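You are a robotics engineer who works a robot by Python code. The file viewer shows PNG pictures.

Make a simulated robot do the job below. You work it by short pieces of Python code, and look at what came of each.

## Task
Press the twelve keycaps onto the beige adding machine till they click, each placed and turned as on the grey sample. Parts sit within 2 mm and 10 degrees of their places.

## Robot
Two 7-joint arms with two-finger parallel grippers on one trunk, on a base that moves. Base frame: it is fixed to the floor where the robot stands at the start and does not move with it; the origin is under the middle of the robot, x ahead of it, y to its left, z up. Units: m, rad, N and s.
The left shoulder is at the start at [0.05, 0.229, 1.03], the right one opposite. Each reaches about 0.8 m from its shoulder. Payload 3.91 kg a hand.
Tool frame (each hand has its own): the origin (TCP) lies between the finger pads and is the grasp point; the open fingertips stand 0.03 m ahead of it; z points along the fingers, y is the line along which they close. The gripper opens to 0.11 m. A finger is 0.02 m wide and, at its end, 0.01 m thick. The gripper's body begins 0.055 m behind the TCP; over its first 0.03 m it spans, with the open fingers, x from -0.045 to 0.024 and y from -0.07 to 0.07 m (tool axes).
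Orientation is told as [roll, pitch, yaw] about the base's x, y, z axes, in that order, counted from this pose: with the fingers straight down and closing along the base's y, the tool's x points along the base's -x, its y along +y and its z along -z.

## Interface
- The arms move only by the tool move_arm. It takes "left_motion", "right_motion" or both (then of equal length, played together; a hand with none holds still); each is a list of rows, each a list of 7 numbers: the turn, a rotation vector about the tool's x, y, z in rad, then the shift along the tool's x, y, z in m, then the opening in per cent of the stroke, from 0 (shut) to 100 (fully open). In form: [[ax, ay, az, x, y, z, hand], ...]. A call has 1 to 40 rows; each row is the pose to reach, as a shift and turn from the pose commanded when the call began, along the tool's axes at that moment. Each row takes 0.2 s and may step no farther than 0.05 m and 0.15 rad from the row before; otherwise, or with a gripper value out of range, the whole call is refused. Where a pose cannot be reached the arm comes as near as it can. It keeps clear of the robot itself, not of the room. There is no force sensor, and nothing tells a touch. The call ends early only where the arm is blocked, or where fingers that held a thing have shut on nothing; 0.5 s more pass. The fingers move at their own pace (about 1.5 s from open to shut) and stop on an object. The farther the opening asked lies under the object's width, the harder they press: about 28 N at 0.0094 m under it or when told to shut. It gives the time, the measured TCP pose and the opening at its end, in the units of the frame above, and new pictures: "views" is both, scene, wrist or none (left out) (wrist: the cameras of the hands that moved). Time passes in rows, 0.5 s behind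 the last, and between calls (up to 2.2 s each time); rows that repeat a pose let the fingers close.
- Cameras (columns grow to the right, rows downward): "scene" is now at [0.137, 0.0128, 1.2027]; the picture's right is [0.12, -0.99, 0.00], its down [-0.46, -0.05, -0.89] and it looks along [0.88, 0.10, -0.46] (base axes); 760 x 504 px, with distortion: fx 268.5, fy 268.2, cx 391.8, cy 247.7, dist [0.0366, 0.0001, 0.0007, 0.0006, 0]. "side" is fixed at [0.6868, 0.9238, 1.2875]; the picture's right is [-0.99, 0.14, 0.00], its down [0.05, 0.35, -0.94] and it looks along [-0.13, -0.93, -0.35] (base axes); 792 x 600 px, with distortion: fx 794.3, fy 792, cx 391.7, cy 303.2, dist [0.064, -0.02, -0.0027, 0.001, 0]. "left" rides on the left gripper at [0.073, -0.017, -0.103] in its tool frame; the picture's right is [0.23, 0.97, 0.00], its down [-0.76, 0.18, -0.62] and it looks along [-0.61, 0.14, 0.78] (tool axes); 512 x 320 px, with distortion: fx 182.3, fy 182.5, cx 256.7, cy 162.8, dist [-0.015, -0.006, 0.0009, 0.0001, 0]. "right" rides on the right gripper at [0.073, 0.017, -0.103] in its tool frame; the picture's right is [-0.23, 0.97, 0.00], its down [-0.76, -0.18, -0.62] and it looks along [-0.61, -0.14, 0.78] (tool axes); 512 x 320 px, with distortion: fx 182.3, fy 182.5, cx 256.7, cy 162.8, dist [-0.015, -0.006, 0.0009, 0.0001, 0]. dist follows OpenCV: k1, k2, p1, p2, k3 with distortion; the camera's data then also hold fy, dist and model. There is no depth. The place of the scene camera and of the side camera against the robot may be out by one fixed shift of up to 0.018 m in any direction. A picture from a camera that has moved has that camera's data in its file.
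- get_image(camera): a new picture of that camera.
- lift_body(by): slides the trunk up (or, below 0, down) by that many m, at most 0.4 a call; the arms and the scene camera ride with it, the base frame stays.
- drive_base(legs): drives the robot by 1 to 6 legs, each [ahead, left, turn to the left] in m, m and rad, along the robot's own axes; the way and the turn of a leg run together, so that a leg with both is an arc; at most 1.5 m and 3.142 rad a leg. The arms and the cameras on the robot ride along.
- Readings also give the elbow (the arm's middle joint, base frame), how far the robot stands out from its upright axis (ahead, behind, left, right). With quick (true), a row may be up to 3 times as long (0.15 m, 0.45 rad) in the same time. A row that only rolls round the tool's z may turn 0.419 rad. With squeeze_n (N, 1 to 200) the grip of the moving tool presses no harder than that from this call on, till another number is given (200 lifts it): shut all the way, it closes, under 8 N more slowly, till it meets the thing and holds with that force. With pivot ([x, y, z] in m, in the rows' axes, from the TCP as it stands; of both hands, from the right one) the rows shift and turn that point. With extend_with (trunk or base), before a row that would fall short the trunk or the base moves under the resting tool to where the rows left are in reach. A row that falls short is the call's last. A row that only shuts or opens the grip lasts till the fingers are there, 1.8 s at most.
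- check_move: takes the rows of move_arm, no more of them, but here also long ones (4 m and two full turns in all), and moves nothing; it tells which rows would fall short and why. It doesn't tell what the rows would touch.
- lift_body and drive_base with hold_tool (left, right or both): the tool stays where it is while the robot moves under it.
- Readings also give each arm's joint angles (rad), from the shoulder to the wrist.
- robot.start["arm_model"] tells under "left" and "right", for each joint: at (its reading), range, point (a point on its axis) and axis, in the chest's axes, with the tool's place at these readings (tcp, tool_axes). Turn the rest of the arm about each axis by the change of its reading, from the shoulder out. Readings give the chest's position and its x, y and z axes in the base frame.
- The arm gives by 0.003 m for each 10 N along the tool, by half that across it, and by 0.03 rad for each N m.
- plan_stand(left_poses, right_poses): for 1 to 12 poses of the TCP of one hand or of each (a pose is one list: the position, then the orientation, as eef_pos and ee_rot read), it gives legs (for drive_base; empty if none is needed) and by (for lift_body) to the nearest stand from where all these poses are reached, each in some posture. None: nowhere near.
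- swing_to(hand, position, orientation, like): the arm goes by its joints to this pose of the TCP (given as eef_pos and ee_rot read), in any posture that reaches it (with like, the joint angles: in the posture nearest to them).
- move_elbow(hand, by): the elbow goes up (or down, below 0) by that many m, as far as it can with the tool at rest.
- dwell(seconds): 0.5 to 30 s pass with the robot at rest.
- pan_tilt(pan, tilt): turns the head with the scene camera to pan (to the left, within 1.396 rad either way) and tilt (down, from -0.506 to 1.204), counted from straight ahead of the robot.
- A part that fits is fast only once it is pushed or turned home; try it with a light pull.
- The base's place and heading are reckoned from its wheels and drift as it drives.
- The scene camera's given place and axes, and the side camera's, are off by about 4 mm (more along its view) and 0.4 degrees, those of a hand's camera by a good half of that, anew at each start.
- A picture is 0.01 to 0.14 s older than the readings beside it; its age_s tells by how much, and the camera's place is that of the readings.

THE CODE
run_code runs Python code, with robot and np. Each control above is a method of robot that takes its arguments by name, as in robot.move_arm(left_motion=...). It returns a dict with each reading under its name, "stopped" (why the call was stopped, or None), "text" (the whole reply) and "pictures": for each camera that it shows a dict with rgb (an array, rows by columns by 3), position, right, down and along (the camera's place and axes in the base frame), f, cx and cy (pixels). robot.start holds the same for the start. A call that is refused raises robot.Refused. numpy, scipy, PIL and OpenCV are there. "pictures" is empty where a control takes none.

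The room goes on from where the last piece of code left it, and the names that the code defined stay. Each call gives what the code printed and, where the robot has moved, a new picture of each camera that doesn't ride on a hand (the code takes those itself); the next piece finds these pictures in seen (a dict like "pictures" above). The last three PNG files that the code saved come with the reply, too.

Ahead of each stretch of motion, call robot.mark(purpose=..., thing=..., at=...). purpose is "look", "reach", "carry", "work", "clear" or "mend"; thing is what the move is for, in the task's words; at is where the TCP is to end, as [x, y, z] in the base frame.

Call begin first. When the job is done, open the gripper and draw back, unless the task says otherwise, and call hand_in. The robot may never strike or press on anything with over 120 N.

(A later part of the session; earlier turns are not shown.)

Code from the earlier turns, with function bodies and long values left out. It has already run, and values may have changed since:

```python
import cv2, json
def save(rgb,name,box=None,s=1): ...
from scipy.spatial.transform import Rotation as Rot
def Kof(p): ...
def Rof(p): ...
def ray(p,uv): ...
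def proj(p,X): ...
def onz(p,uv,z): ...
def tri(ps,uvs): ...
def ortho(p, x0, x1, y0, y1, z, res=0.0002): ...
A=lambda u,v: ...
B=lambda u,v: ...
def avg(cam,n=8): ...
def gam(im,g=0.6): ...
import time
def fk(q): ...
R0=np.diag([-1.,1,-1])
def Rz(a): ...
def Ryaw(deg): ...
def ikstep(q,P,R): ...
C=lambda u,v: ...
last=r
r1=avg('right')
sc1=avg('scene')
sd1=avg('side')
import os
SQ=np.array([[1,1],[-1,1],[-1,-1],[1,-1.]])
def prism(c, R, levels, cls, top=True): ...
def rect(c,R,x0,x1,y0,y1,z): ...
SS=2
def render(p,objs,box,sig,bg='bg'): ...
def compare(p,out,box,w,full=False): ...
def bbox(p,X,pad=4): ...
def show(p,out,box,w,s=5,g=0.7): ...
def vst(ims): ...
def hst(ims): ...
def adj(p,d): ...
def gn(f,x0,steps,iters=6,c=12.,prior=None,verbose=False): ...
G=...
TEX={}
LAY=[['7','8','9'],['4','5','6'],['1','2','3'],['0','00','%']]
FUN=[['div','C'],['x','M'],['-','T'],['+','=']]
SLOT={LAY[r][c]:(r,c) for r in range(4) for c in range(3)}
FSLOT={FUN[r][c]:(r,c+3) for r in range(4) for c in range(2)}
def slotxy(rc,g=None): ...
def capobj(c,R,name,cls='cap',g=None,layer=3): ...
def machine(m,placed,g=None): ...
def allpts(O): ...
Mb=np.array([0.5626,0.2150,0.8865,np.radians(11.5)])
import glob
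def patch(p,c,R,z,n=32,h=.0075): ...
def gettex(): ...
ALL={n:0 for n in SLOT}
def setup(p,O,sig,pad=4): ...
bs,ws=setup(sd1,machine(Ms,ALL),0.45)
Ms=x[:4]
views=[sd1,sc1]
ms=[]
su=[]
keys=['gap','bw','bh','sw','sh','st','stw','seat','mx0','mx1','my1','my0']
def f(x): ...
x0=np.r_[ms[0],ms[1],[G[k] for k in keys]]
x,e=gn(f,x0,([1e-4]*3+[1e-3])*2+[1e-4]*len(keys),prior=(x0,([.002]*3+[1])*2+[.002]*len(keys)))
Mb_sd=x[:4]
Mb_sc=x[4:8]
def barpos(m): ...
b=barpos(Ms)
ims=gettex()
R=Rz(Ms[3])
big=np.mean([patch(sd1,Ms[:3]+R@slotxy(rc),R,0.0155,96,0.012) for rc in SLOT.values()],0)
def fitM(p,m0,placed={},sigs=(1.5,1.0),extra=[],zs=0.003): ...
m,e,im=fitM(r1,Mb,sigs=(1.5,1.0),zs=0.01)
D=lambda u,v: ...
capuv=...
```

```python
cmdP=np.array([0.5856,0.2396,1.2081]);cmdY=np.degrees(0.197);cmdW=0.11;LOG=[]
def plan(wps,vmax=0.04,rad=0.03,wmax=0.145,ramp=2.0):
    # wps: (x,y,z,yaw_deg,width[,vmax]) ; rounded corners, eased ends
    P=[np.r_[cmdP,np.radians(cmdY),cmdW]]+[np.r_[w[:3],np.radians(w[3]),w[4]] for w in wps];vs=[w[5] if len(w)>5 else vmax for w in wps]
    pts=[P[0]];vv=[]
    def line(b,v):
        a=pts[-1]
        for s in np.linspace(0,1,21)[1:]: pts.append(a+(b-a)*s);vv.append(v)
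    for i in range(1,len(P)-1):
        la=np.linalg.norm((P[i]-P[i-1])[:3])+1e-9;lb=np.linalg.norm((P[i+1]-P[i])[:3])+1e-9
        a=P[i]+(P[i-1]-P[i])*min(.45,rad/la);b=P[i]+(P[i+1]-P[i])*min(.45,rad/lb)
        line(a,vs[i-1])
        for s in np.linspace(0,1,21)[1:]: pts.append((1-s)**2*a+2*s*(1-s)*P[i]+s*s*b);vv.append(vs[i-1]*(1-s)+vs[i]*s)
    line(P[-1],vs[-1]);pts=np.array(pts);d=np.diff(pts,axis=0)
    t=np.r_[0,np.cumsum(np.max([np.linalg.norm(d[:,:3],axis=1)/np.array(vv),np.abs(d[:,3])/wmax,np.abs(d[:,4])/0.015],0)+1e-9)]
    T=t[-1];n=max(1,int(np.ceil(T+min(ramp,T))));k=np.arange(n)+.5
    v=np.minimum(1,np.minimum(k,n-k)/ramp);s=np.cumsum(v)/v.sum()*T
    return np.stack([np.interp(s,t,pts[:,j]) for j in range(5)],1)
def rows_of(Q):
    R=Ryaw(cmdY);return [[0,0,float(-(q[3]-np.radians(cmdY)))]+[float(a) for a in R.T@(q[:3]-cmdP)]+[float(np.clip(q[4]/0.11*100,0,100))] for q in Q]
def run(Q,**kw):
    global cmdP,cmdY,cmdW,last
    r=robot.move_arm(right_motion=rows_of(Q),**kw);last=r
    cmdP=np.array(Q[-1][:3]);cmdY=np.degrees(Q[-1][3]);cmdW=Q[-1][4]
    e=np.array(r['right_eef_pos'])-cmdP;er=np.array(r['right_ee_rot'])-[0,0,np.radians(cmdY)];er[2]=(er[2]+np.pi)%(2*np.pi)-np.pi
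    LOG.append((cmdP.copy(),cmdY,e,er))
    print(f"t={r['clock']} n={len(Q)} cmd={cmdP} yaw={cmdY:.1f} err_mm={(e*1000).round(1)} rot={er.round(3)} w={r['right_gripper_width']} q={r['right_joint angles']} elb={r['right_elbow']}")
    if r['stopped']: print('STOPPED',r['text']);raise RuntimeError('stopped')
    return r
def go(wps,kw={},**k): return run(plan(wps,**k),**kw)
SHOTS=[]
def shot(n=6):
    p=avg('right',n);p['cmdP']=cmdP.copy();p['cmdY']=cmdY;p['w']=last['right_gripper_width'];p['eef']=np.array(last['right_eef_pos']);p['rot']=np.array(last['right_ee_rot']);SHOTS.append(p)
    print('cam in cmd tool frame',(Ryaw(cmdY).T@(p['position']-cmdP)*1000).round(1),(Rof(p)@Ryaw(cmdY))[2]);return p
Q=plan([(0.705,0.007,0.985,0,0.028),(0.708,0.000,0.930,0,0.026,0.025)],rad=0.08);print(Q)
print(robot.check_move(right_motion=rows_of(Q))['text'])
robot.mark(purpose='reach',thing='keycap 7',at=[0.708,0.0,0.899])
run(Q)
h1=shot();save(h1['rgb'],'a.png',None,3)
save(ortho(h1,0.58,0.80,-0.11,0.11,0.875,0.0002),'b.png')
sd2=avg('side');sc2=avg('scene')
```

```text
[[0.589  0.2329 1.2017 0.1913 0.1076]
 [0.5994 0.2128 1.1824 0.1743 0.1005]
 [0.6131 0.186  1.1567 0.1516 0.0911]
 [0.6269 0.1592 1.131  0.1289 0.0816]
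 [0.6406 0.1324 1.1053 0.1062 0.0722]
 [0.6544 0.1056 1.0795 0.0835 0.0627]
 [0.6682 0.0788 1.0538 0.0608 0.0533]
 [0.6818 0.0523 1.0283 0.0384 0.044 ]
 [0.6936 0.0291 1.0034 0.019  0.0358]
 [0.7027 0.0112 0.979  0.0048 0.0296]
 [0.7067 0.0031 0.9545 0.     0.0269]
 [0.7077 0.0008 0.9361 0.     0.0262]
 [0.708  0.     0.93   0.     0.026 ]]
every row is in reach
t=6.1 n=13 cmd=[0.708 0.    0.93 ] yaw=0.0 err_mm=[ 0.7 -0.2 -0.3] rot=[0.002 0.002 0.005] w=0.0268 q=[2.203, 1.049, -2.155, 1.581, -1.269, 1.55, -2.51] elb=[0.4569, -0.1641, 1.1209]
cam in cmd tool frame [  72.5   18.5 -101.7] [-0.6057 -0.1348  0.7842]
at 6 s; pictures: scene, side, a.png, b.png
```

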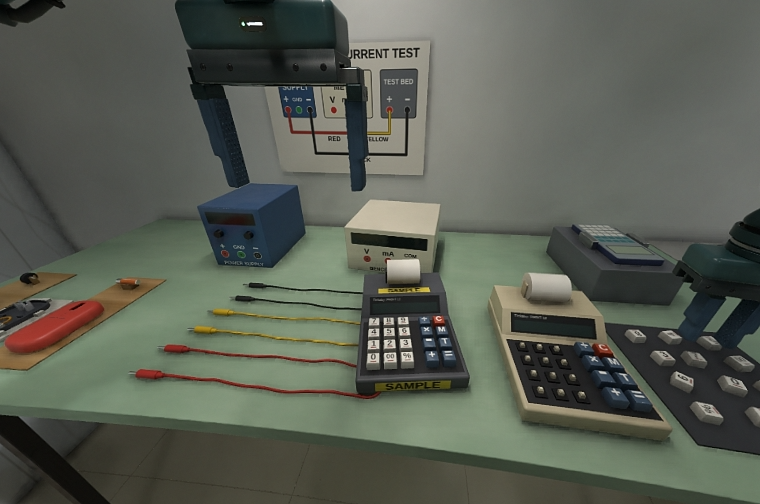

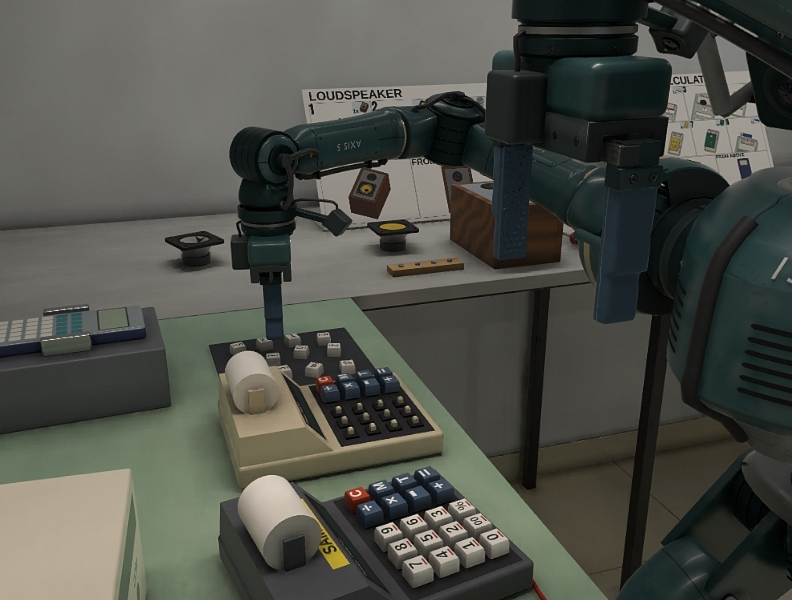

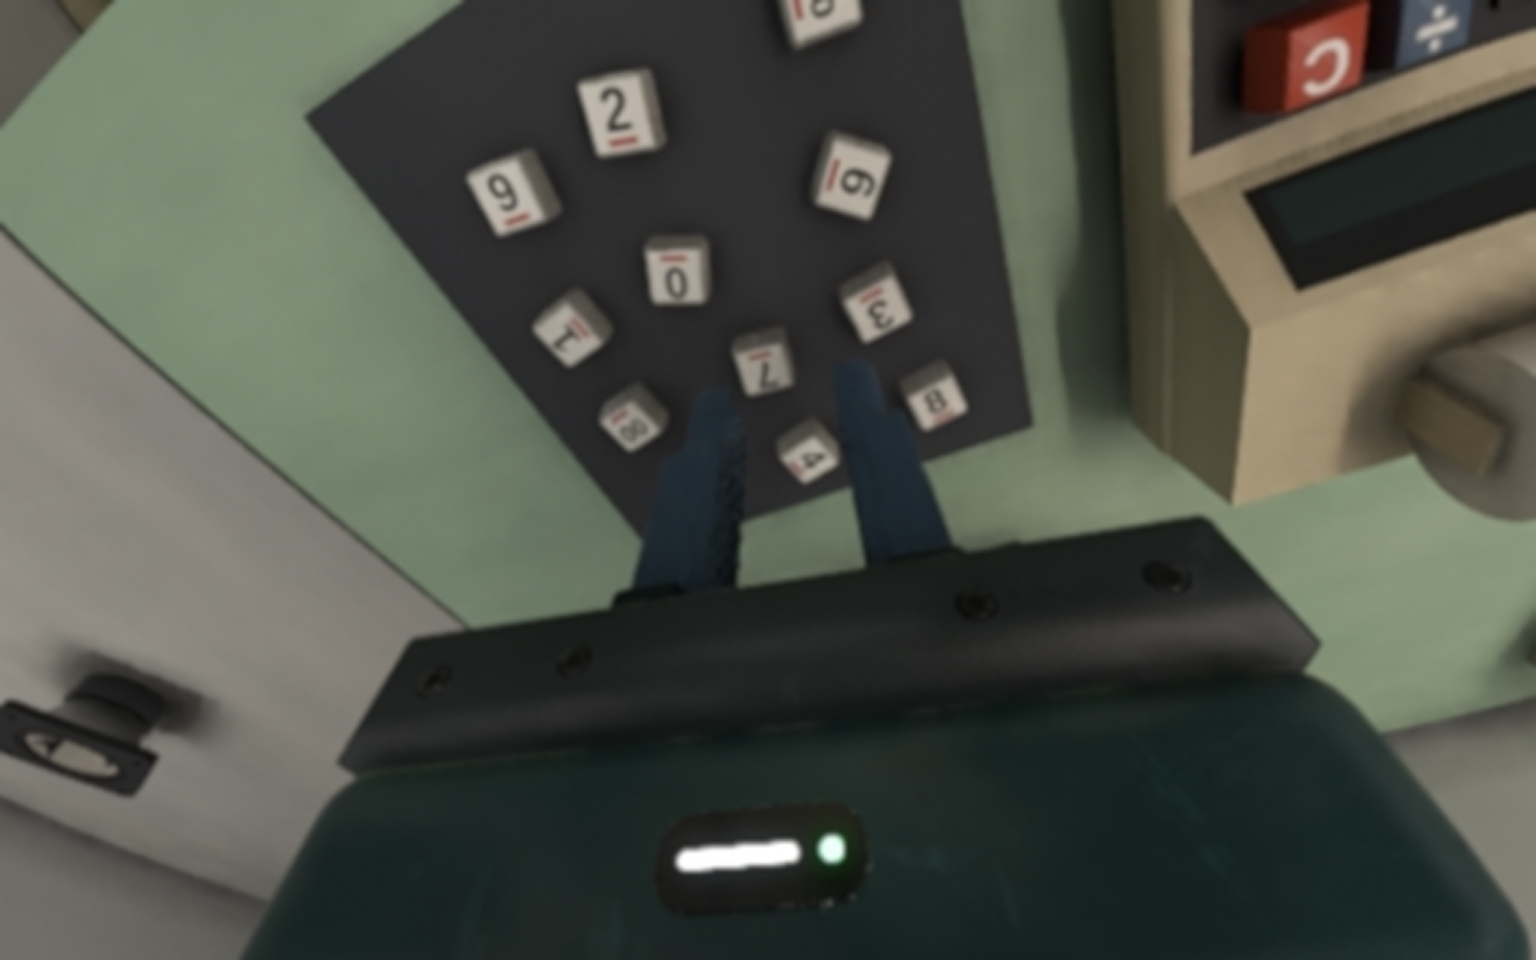

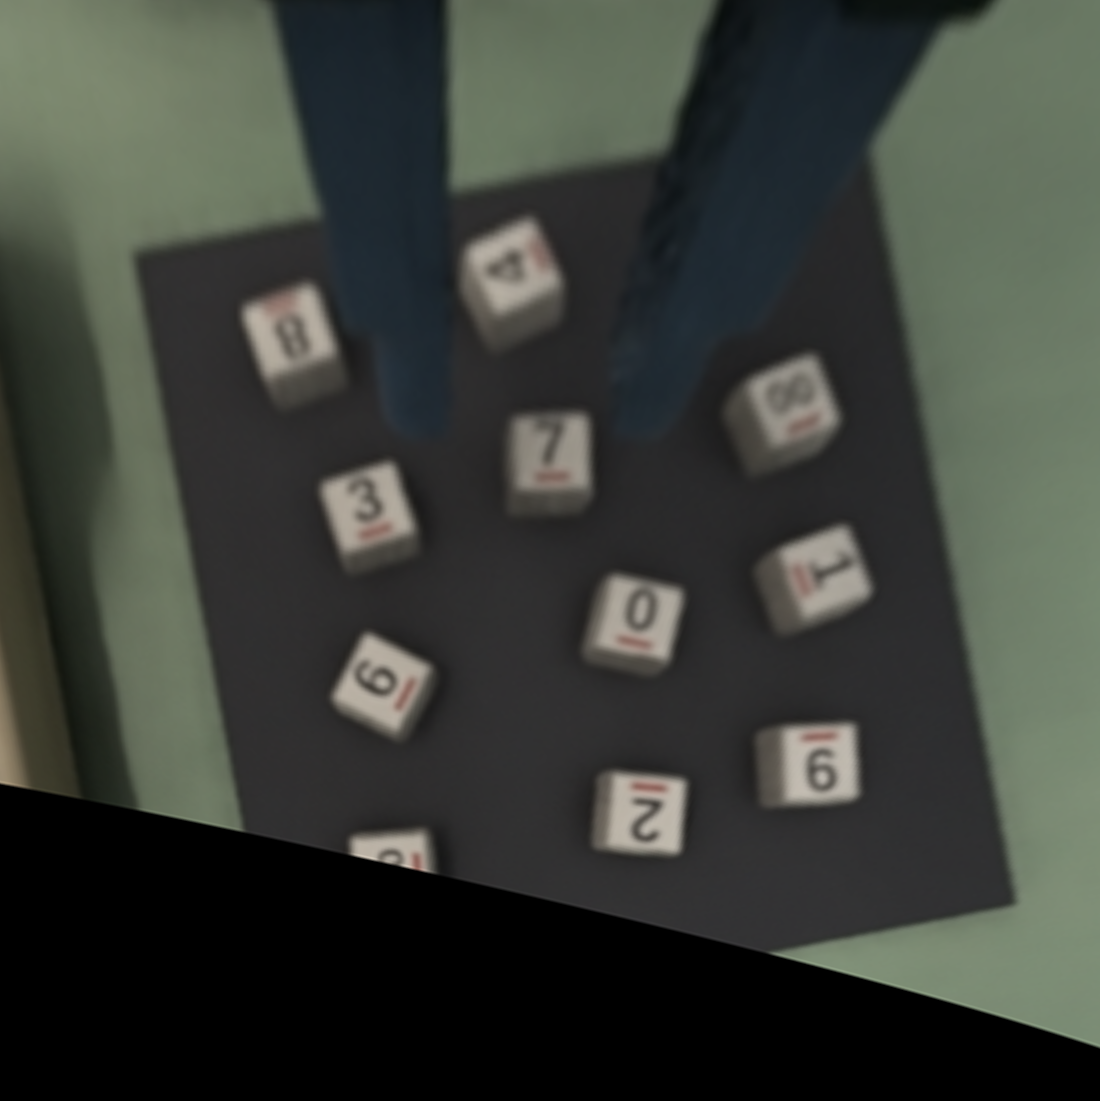

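```python
def fingers(P,R,w,cls='fin',pad=0.0,dims=(0.01,0.010,0.022,0.015)):
    hx,t1,l1,t2=dims;O=[]
    for s in (1,-1):
        for k,(za,zb,t) in enumerate([(0.03+pad,0.03-l1+pad,t1),(0.03-l1+pad,-0.055,t2)]):
            # upright frame U: z up
            U=R@R0;c=P+U@[0,s*(w/2+t/2),0]
            rings=[np.c_[SQ*[hx+pad,t/2+pad],np.full(4,-z)]@U.T+c for z in (za,zb)]
            F=[(np.array([rings[0][i],rings[0][(i+1)%4],rings[1][(i+1)%4],rings[1][i]]),cls if cls=='mask' else f'{cls}{s}{i}') for i in range(4)]
            F.append((rings[1],cls if cls=='mask' else cls+'top'));O.append(dict(faces=F,layer=5+k*0.1))
    return O
def overlay(p,O,box,s,g=0.6):
    im=cv2.resize(gam(p['rgb'][box[1]:box[3],box[0]:box[2]],g),None,fx=s,fy=s,interpolation=cv2.INTER_CUBIC);im2=im.copy()
    for o in O:
        for q,c in o['faces']:
            if np.cross(q[1]-q[0],q[2]-q[1])@(p['position']-q[0])>0:
                cv2.polylines(im2,[np.round(((proj(p,q)-box[:2]+.5)*s-.5)*16).astype(np.int32)],True,(255,255,0),1,cv2.LINE_AA,4)
    return hst([im,im2])
E=lambda u,v:(0.80-v*0.0002,0.11-u*0.0002)
CAP={'8':[*E(288,330),-160],'4':[*E(513,263),119],'3':[*E(368,506),17],'7':[*E(551,450),1],'00':[*E(793,400),21],'6':[*E(383,683),58],'0':[*E(640,617),-13],'1':[*E(826,572),-70],'2':[*E(646,813),178],'9':[*E(819,763),-179],'%':[0.6185,0.032,93],'5':[0.756,-0.043,-157]}
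ZM=0.862
def capsO(names,z=None,C=None):
    C=C or CAP;return [capobj(np.r_[C[n][:2],ZM if z is None else z],Rz(np.radians(C[n][2])),n) for n in names]
O=fingers(cmdP,Ryaw(cmdY),0.0268)+capsO(CAP)
save(overlay(sd2,O,(225,295,350,385),8),'a.png');save(overlay(sc2,O,(650,290,760,400),8),'b.png');save(overlay(h1,O,(195,70,330,200),7),'c.png')
```

```text
at 6 s; pictures: b.png, c.png
```

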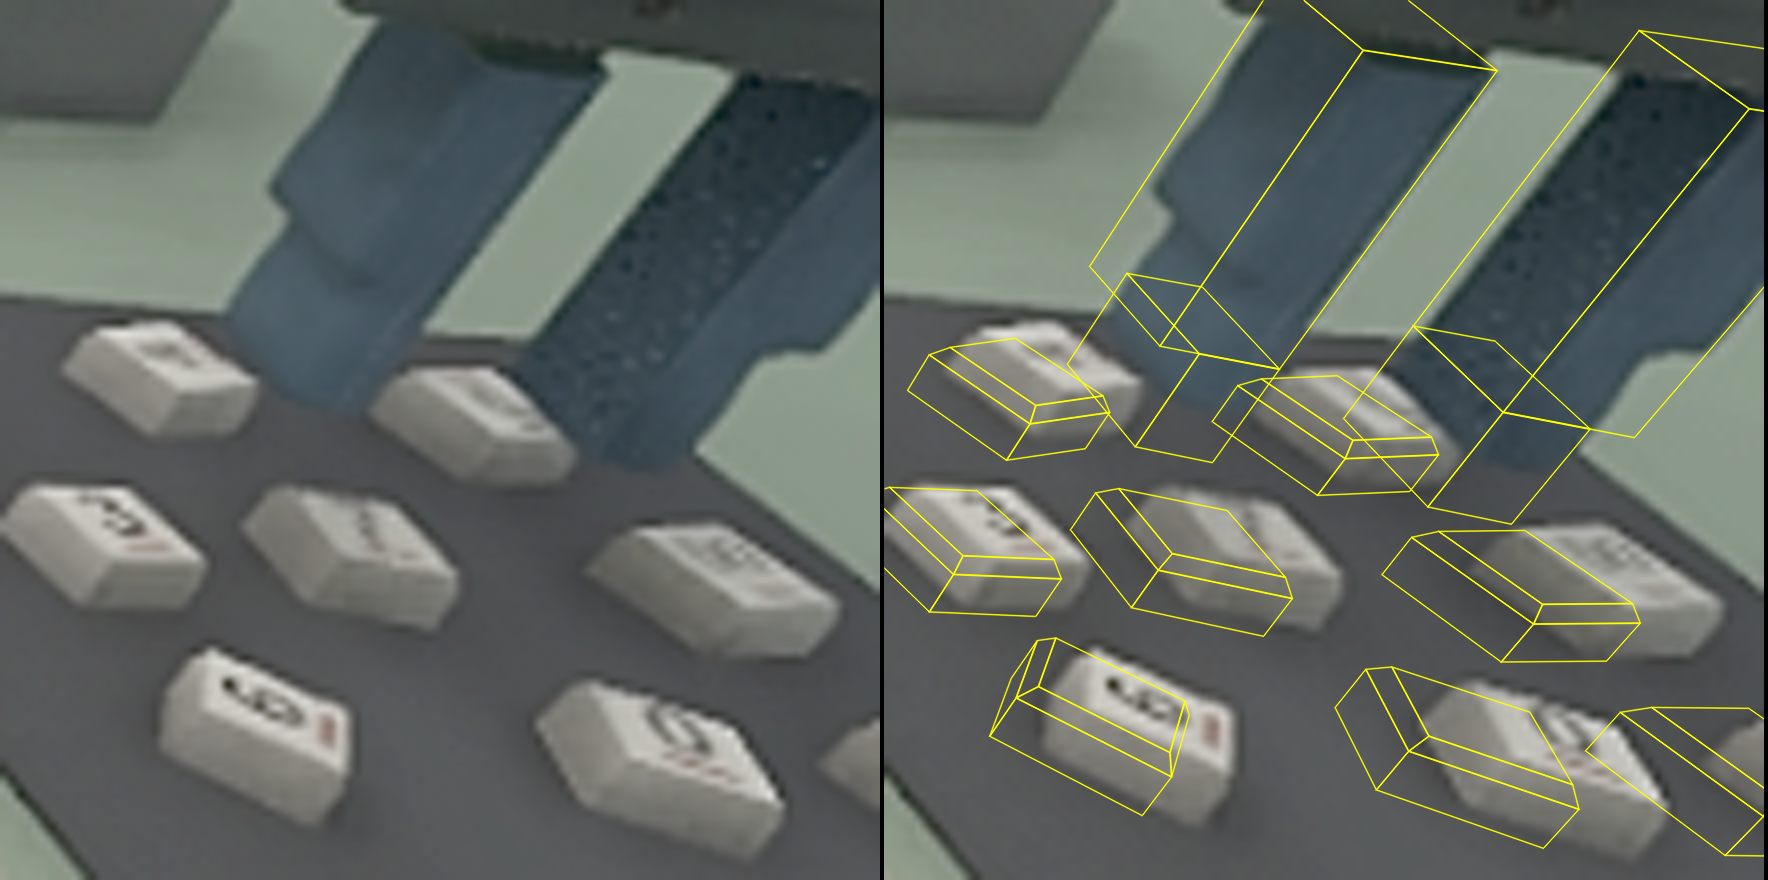

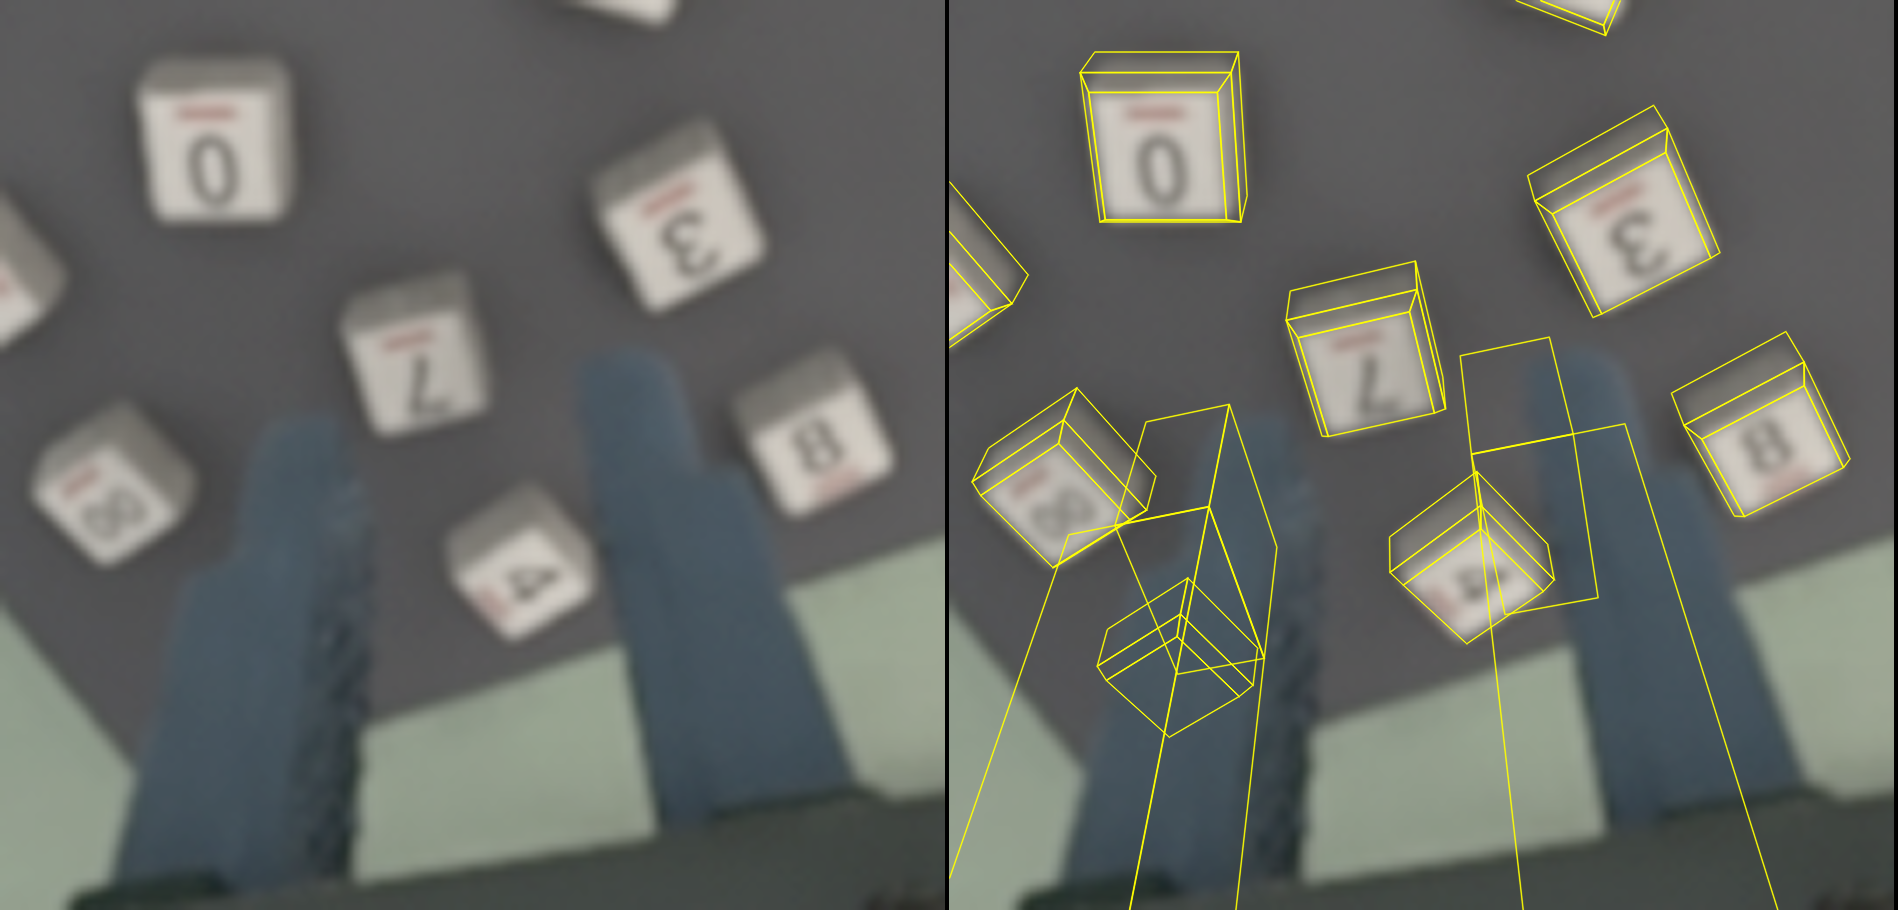

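```python
save(overlay(sd2,O,(240,270,340,385),9),'a.png')
O1=fingers(np.array([0.5856,0.2396,1.2081]),Ryaw(11.29),0.1101)
save(vst([overlay(r1,O1,(130,130,230,220),8),overlay(r1,O1,(320,100,420,190),8)]),'b.png')
save(vst([overlay(sc1,O1,(490,0,760,140),3),overlay(sd1,O1,(350,10,460,160),6)]),'c.png')
```

```text
at 6 s; pictures: a.png, b.png, c.png
```

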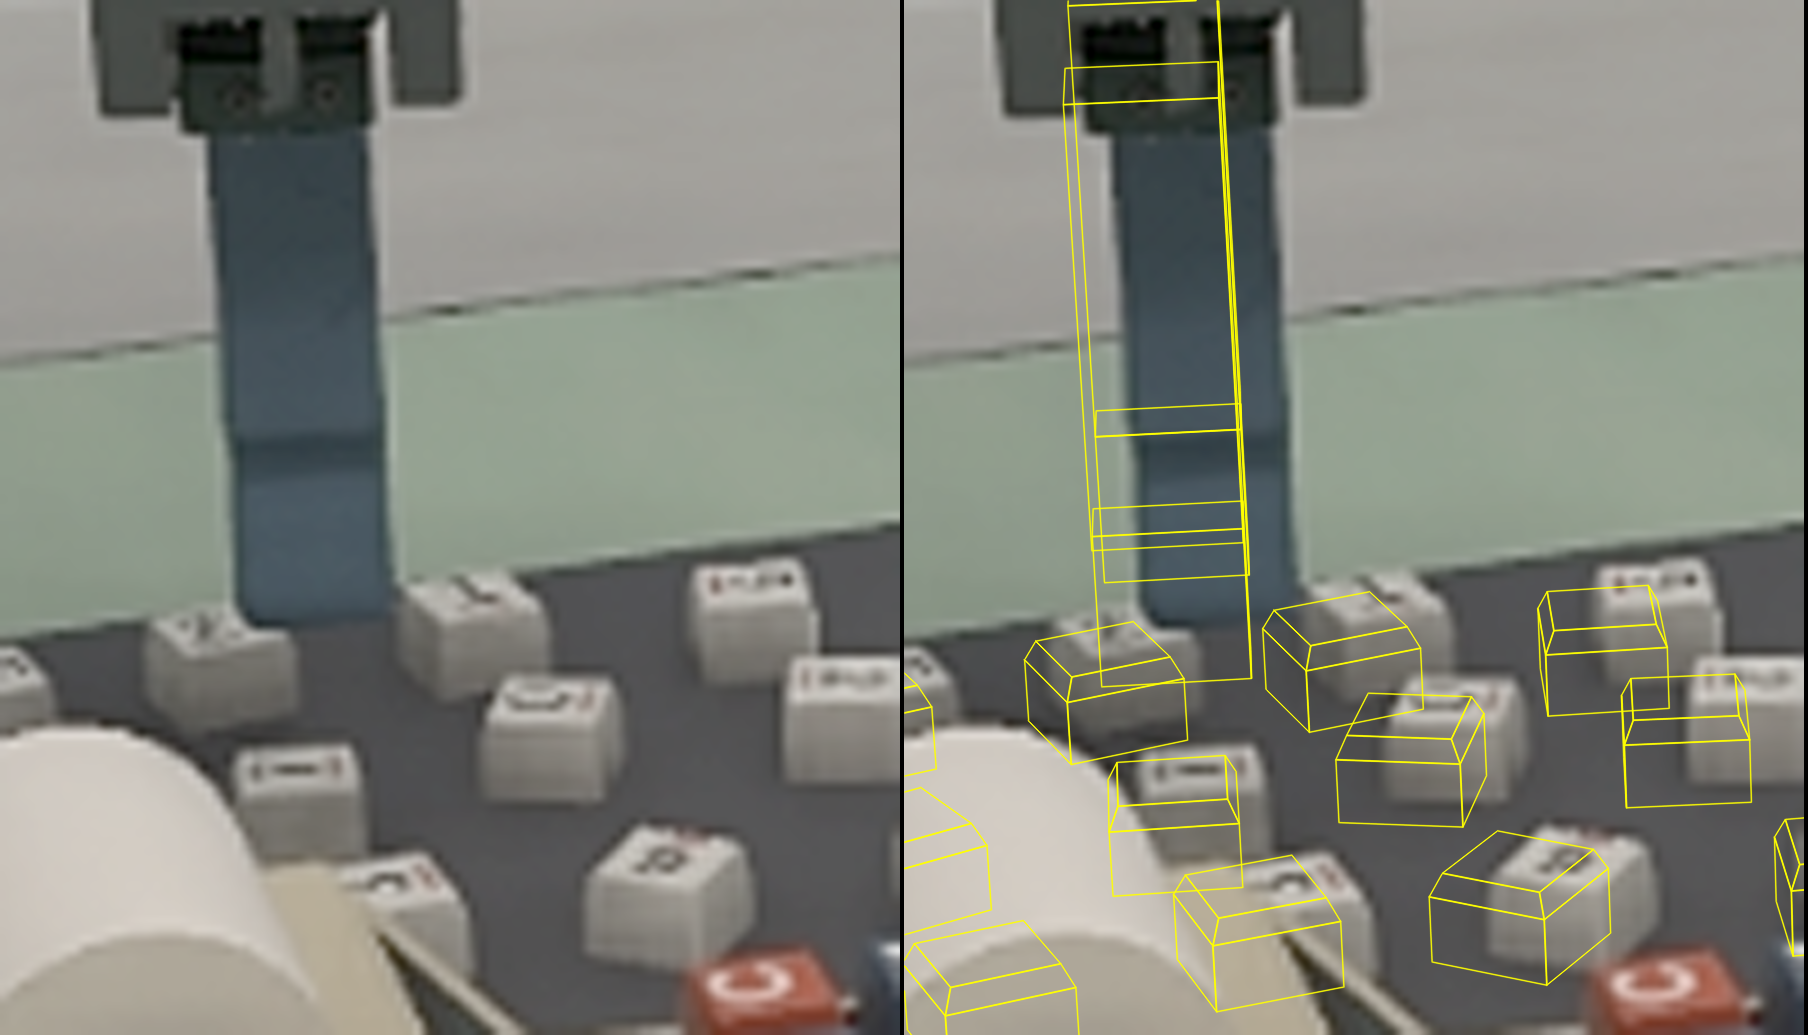

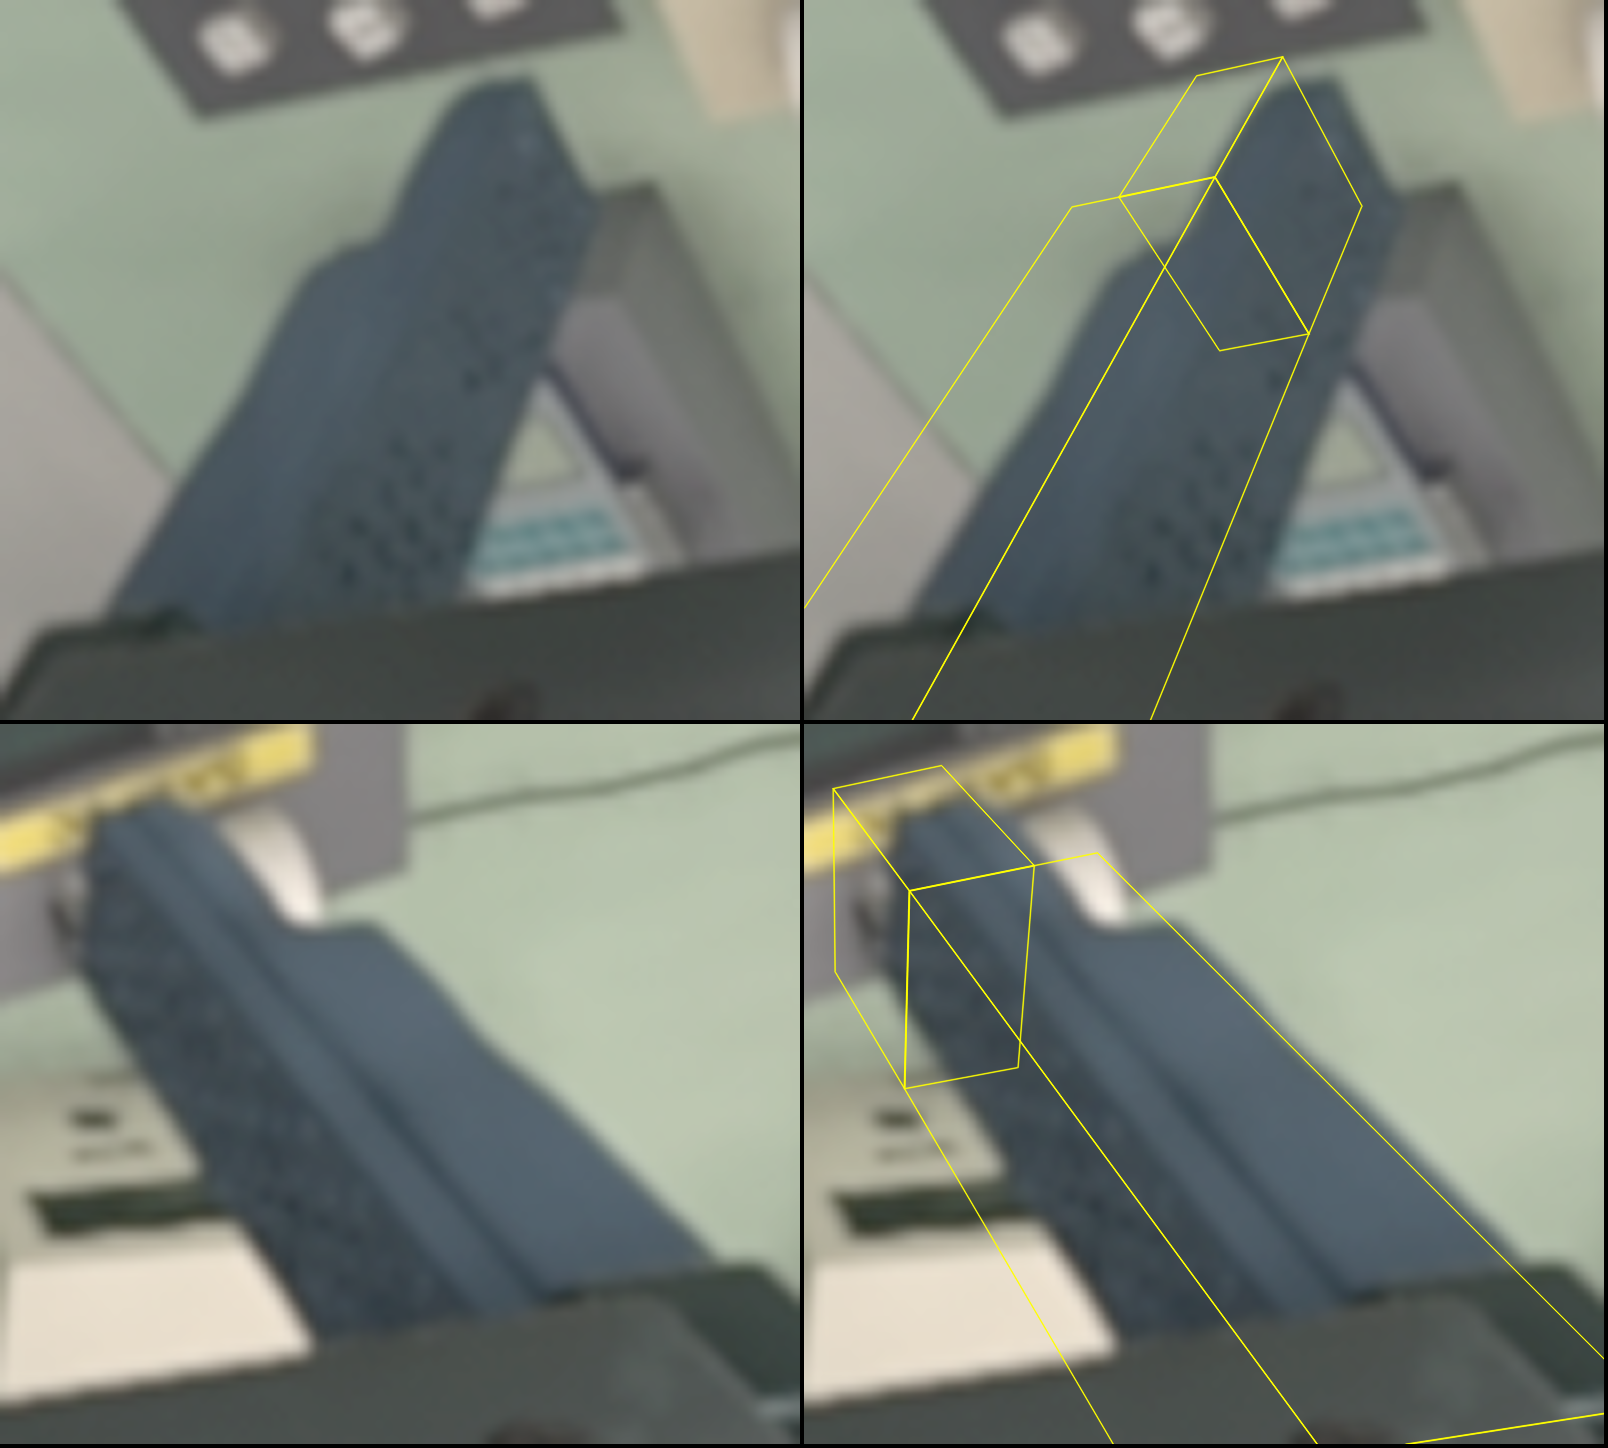

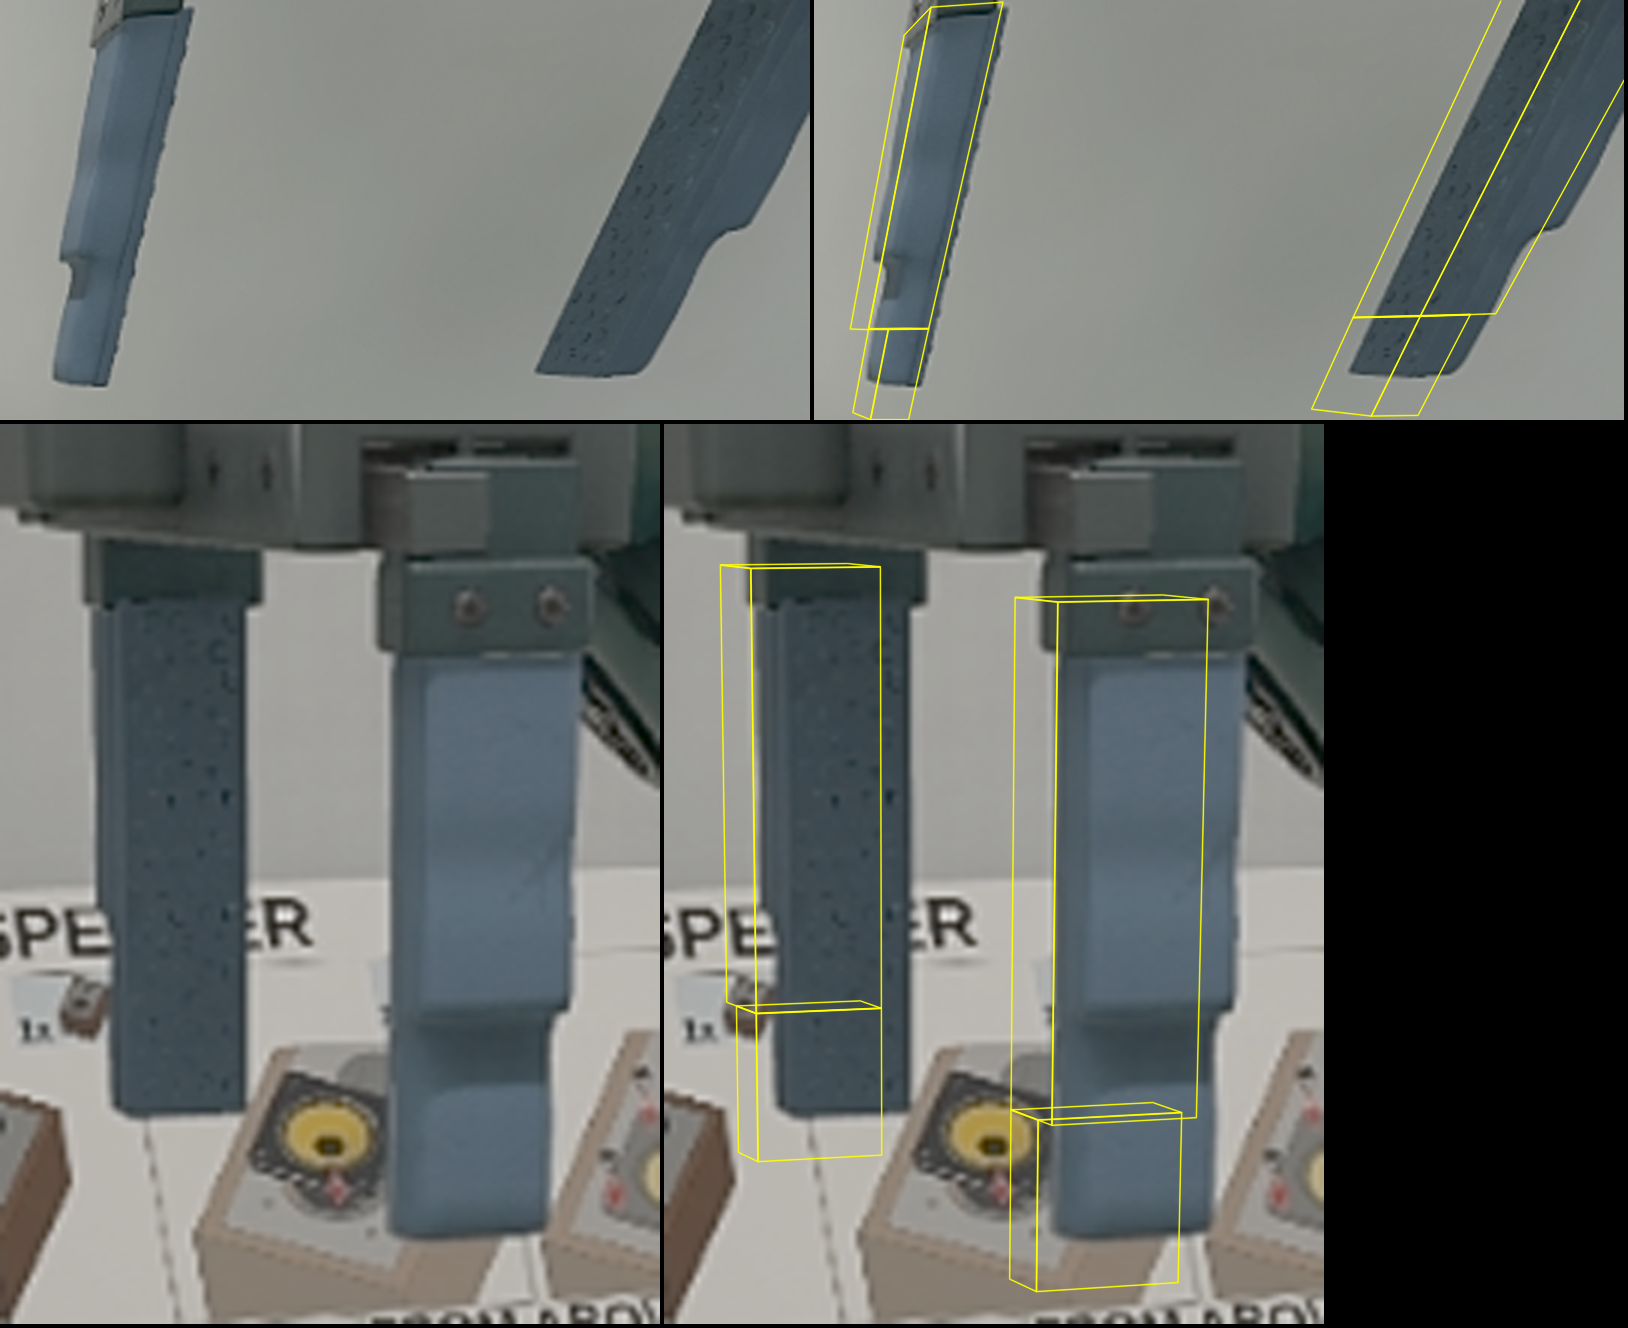

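```python
FD=(0.01,0.010,0.028,0.015)
def fitM(p,m0,placed={},sigs=(1.5,1.0),extra=[],zs=0.003,s=3,wmask=None):
    m=np.array(m0,float)
    for sig in sigs:
        O=machine(m,placed);b=bbox(p,allpts(O));out=render(p,O+extra,b,sig);w=(out['bg']+out.get('mask',0)<0.03).astype(np.float32)
        if wmask is not None: w*=wmask[b[1]:b[3],b[0]:b[2]]
        m,e=gn(lambda x:compare(p,render(p,machine(x,placed),b,sig,'body'),b,w),m,[1e-4,1e-4,1e-4,1e-3],prior=(np.array(m0),[.01,.01,zs,1]))
    return m,e,show(p,render(p,machine(m,placed),b,sig,'body'),b,w,s)
def fitC(p,n,c0,z,sigs=(1.5,0.9),extra=[],s=4):
    x=np.array(c0,float)
    mk=lambda x:[capobj(np.r_[x[:2],z],Rz(np.radians(x[2])),n)]
    for sig in sigs:
        O=mk(x);b=bbox(p,allpts(O),5);out=render(p,O,b,sig)
        w=cv2.dilate((out['bg']<0.5).astype(np.float32),np.ones((7,7)))
        if extra: w*=render(p,extra,b,sig)['bg']>0.97
        x,e=gn(lambda x:compare(p,render(p,mk(x),b,sig),b,w),x,[1e-4,1e-4,0.5],iters=10)
    return x,e,show(p,render(p,mk(x),b,sig),b,w,s)
cr=lambda box,s,u,v:((u+.5)/s-.5+box[0],(v+.5)/s-.5+box[1])
F2=lambda u,v:(0.82-v*0.00025,0.12-u*0.00025)
init={'h1':(h1,{n:CAP[n][:2] for n in CAP if n not in '%5'},0.9),
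 'sc1':(sc1,{'8':F2(292,316),'4':F2(486,260),'5':F2(684,236),'3':F2(360,475),'7':F2(517,425),'00':F2(731,378),'6':F2(372,627),'0':F2(596,568),'%':F2(378,797)},0.5),
 'sd1':(sd1,{'00':F2(702,409),'7':F2(494,457),'1':F2(737,556),'0':F2(574,600),'6':F2(349,655),'9':F2(729,724),'2':F2(578,770),'%':F2(354,817)},0.5),
 'r1':(r1,dict(zip(['8','4','5','3','7','00','6','0','1','%','2','9'],onz(r1,[D(*a) for a in capuv],0.875)[:,:2])),0.9)}
OBS=[];ims=[]
for k,(p,cs,sig) in init.items():
    row=[]
    for n,c in cs.items():
        x,e,im=fitC(p,n,[*c,CAP[n][2]],0.862,(1.5,sig),s=2);row.append(im)
        if k!='r1': print(k,n,x,round(e,1))
        if k=='h1' or (k=='sc1' and n in '%5'): CAP[n][2]=x[2]
        OBS.append((k,'cap',n,proj(p,[x[0],x[1],0.862+0.010])[0],0.25))
    ims.append(hst(row[:8]))
save(vst(ims),'a.png')
ims=[]
for k,p,m0,sig in [('sd1',sd1,Mb_sd,.45),('sc1',sc1,Mb_sc,.45),('r1',r1,[0.569,0.218,0.881,0.19],0.9)]:
    m,e,im=fitM(p,m0,sigs=(1.2,sig),zs=0.01);print(k,m,e);ims.append(im)
    for rc in [(0,0),(3,0),(0,3),(3,3)]: OBS.append((k,'mach',rc,proj(p,m[:3]+Rz(m[3])@slotxy(rc)+[0,0,0.005])[0],0.15))
save(vst(ims),'b.png')
```

```text
h1 8 [   0.734     0.0522 -160.8797] 5.4
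h1 4 [  0.7468   0.0074 114.1487] 5.6
h1 3 [ 0.6986  0.0365 17.5827] 5.9
h1 7 [ 0.7096 -0.0003  2.3445] 5.8
h1 00 [ 0.7201 -0.0484 22.0521] 5.8
h1 6 [ 0.6638  0.0338 62.521 ] 7.5
h1 0 [  0.6768  -0.0179 -12.4303] 6.5
h1 1 [  0.6858  -0.0548 -69.4803] 5.7
h1 2 [  0.6374  -0.0193 175.1523] 8.5
h1 9 [   0.6473   -0.0539 -176.8903] 8.5
sc1 8 [   0.7402    0.0478 -160.5512] 7.5
sc1 4 [  0.7549  -0.0012 113.6032] 10.2
sc1 5 [   0.76     -0.05   -156.7417] 8.7
sc1 3 [ 0.701   0.0309 16.0807] 9.1
sc1 7 [ 0.7138 -0.0092  1.9062] 8.1
sc1 00 [ 0.7259 -0.0623 21.2808] 8.9
sc1 6 [ 0.6626  0.0278 61.5385] 8.8
sc1 0 [  0.6776  -0.0286 -12.4635] 10.0
sc1 % [ 0.6207  0.0257 94.503 ] 9.1
sd1 00 [ 0.7185 -0.0682 21.4866] 25.9
sd1 7 [ 0.7053 -0.0023  3.5655] 40.6
sd1 1 [  0.6816  -0.067  -66.0399] 29.1
sd1 0 [  0.6703  -0.023  -10.5379] 13.0
sd1 6 [ 0.6562  0.0331 63.112 ] 19.2
sd1 9 [   0.6391   -0.0616 -177.1614] 27.5
sd1 2 [  0.628   -0.0245 177.6413] 12.7
sd1 % [ 0.6152  0.0316 93.3721] 25.3
sd1 [0.5617 0.2178 0.8871 0.1919] 10.416927421625198
sc1 [0.5618 0.2157 0.8918 0.1944] 12.771132802674185
r1 [0.5694 0.2208 0.8773 0.1865] 8.357609926092898
at 6 s; pictures: a.png, b.png
```

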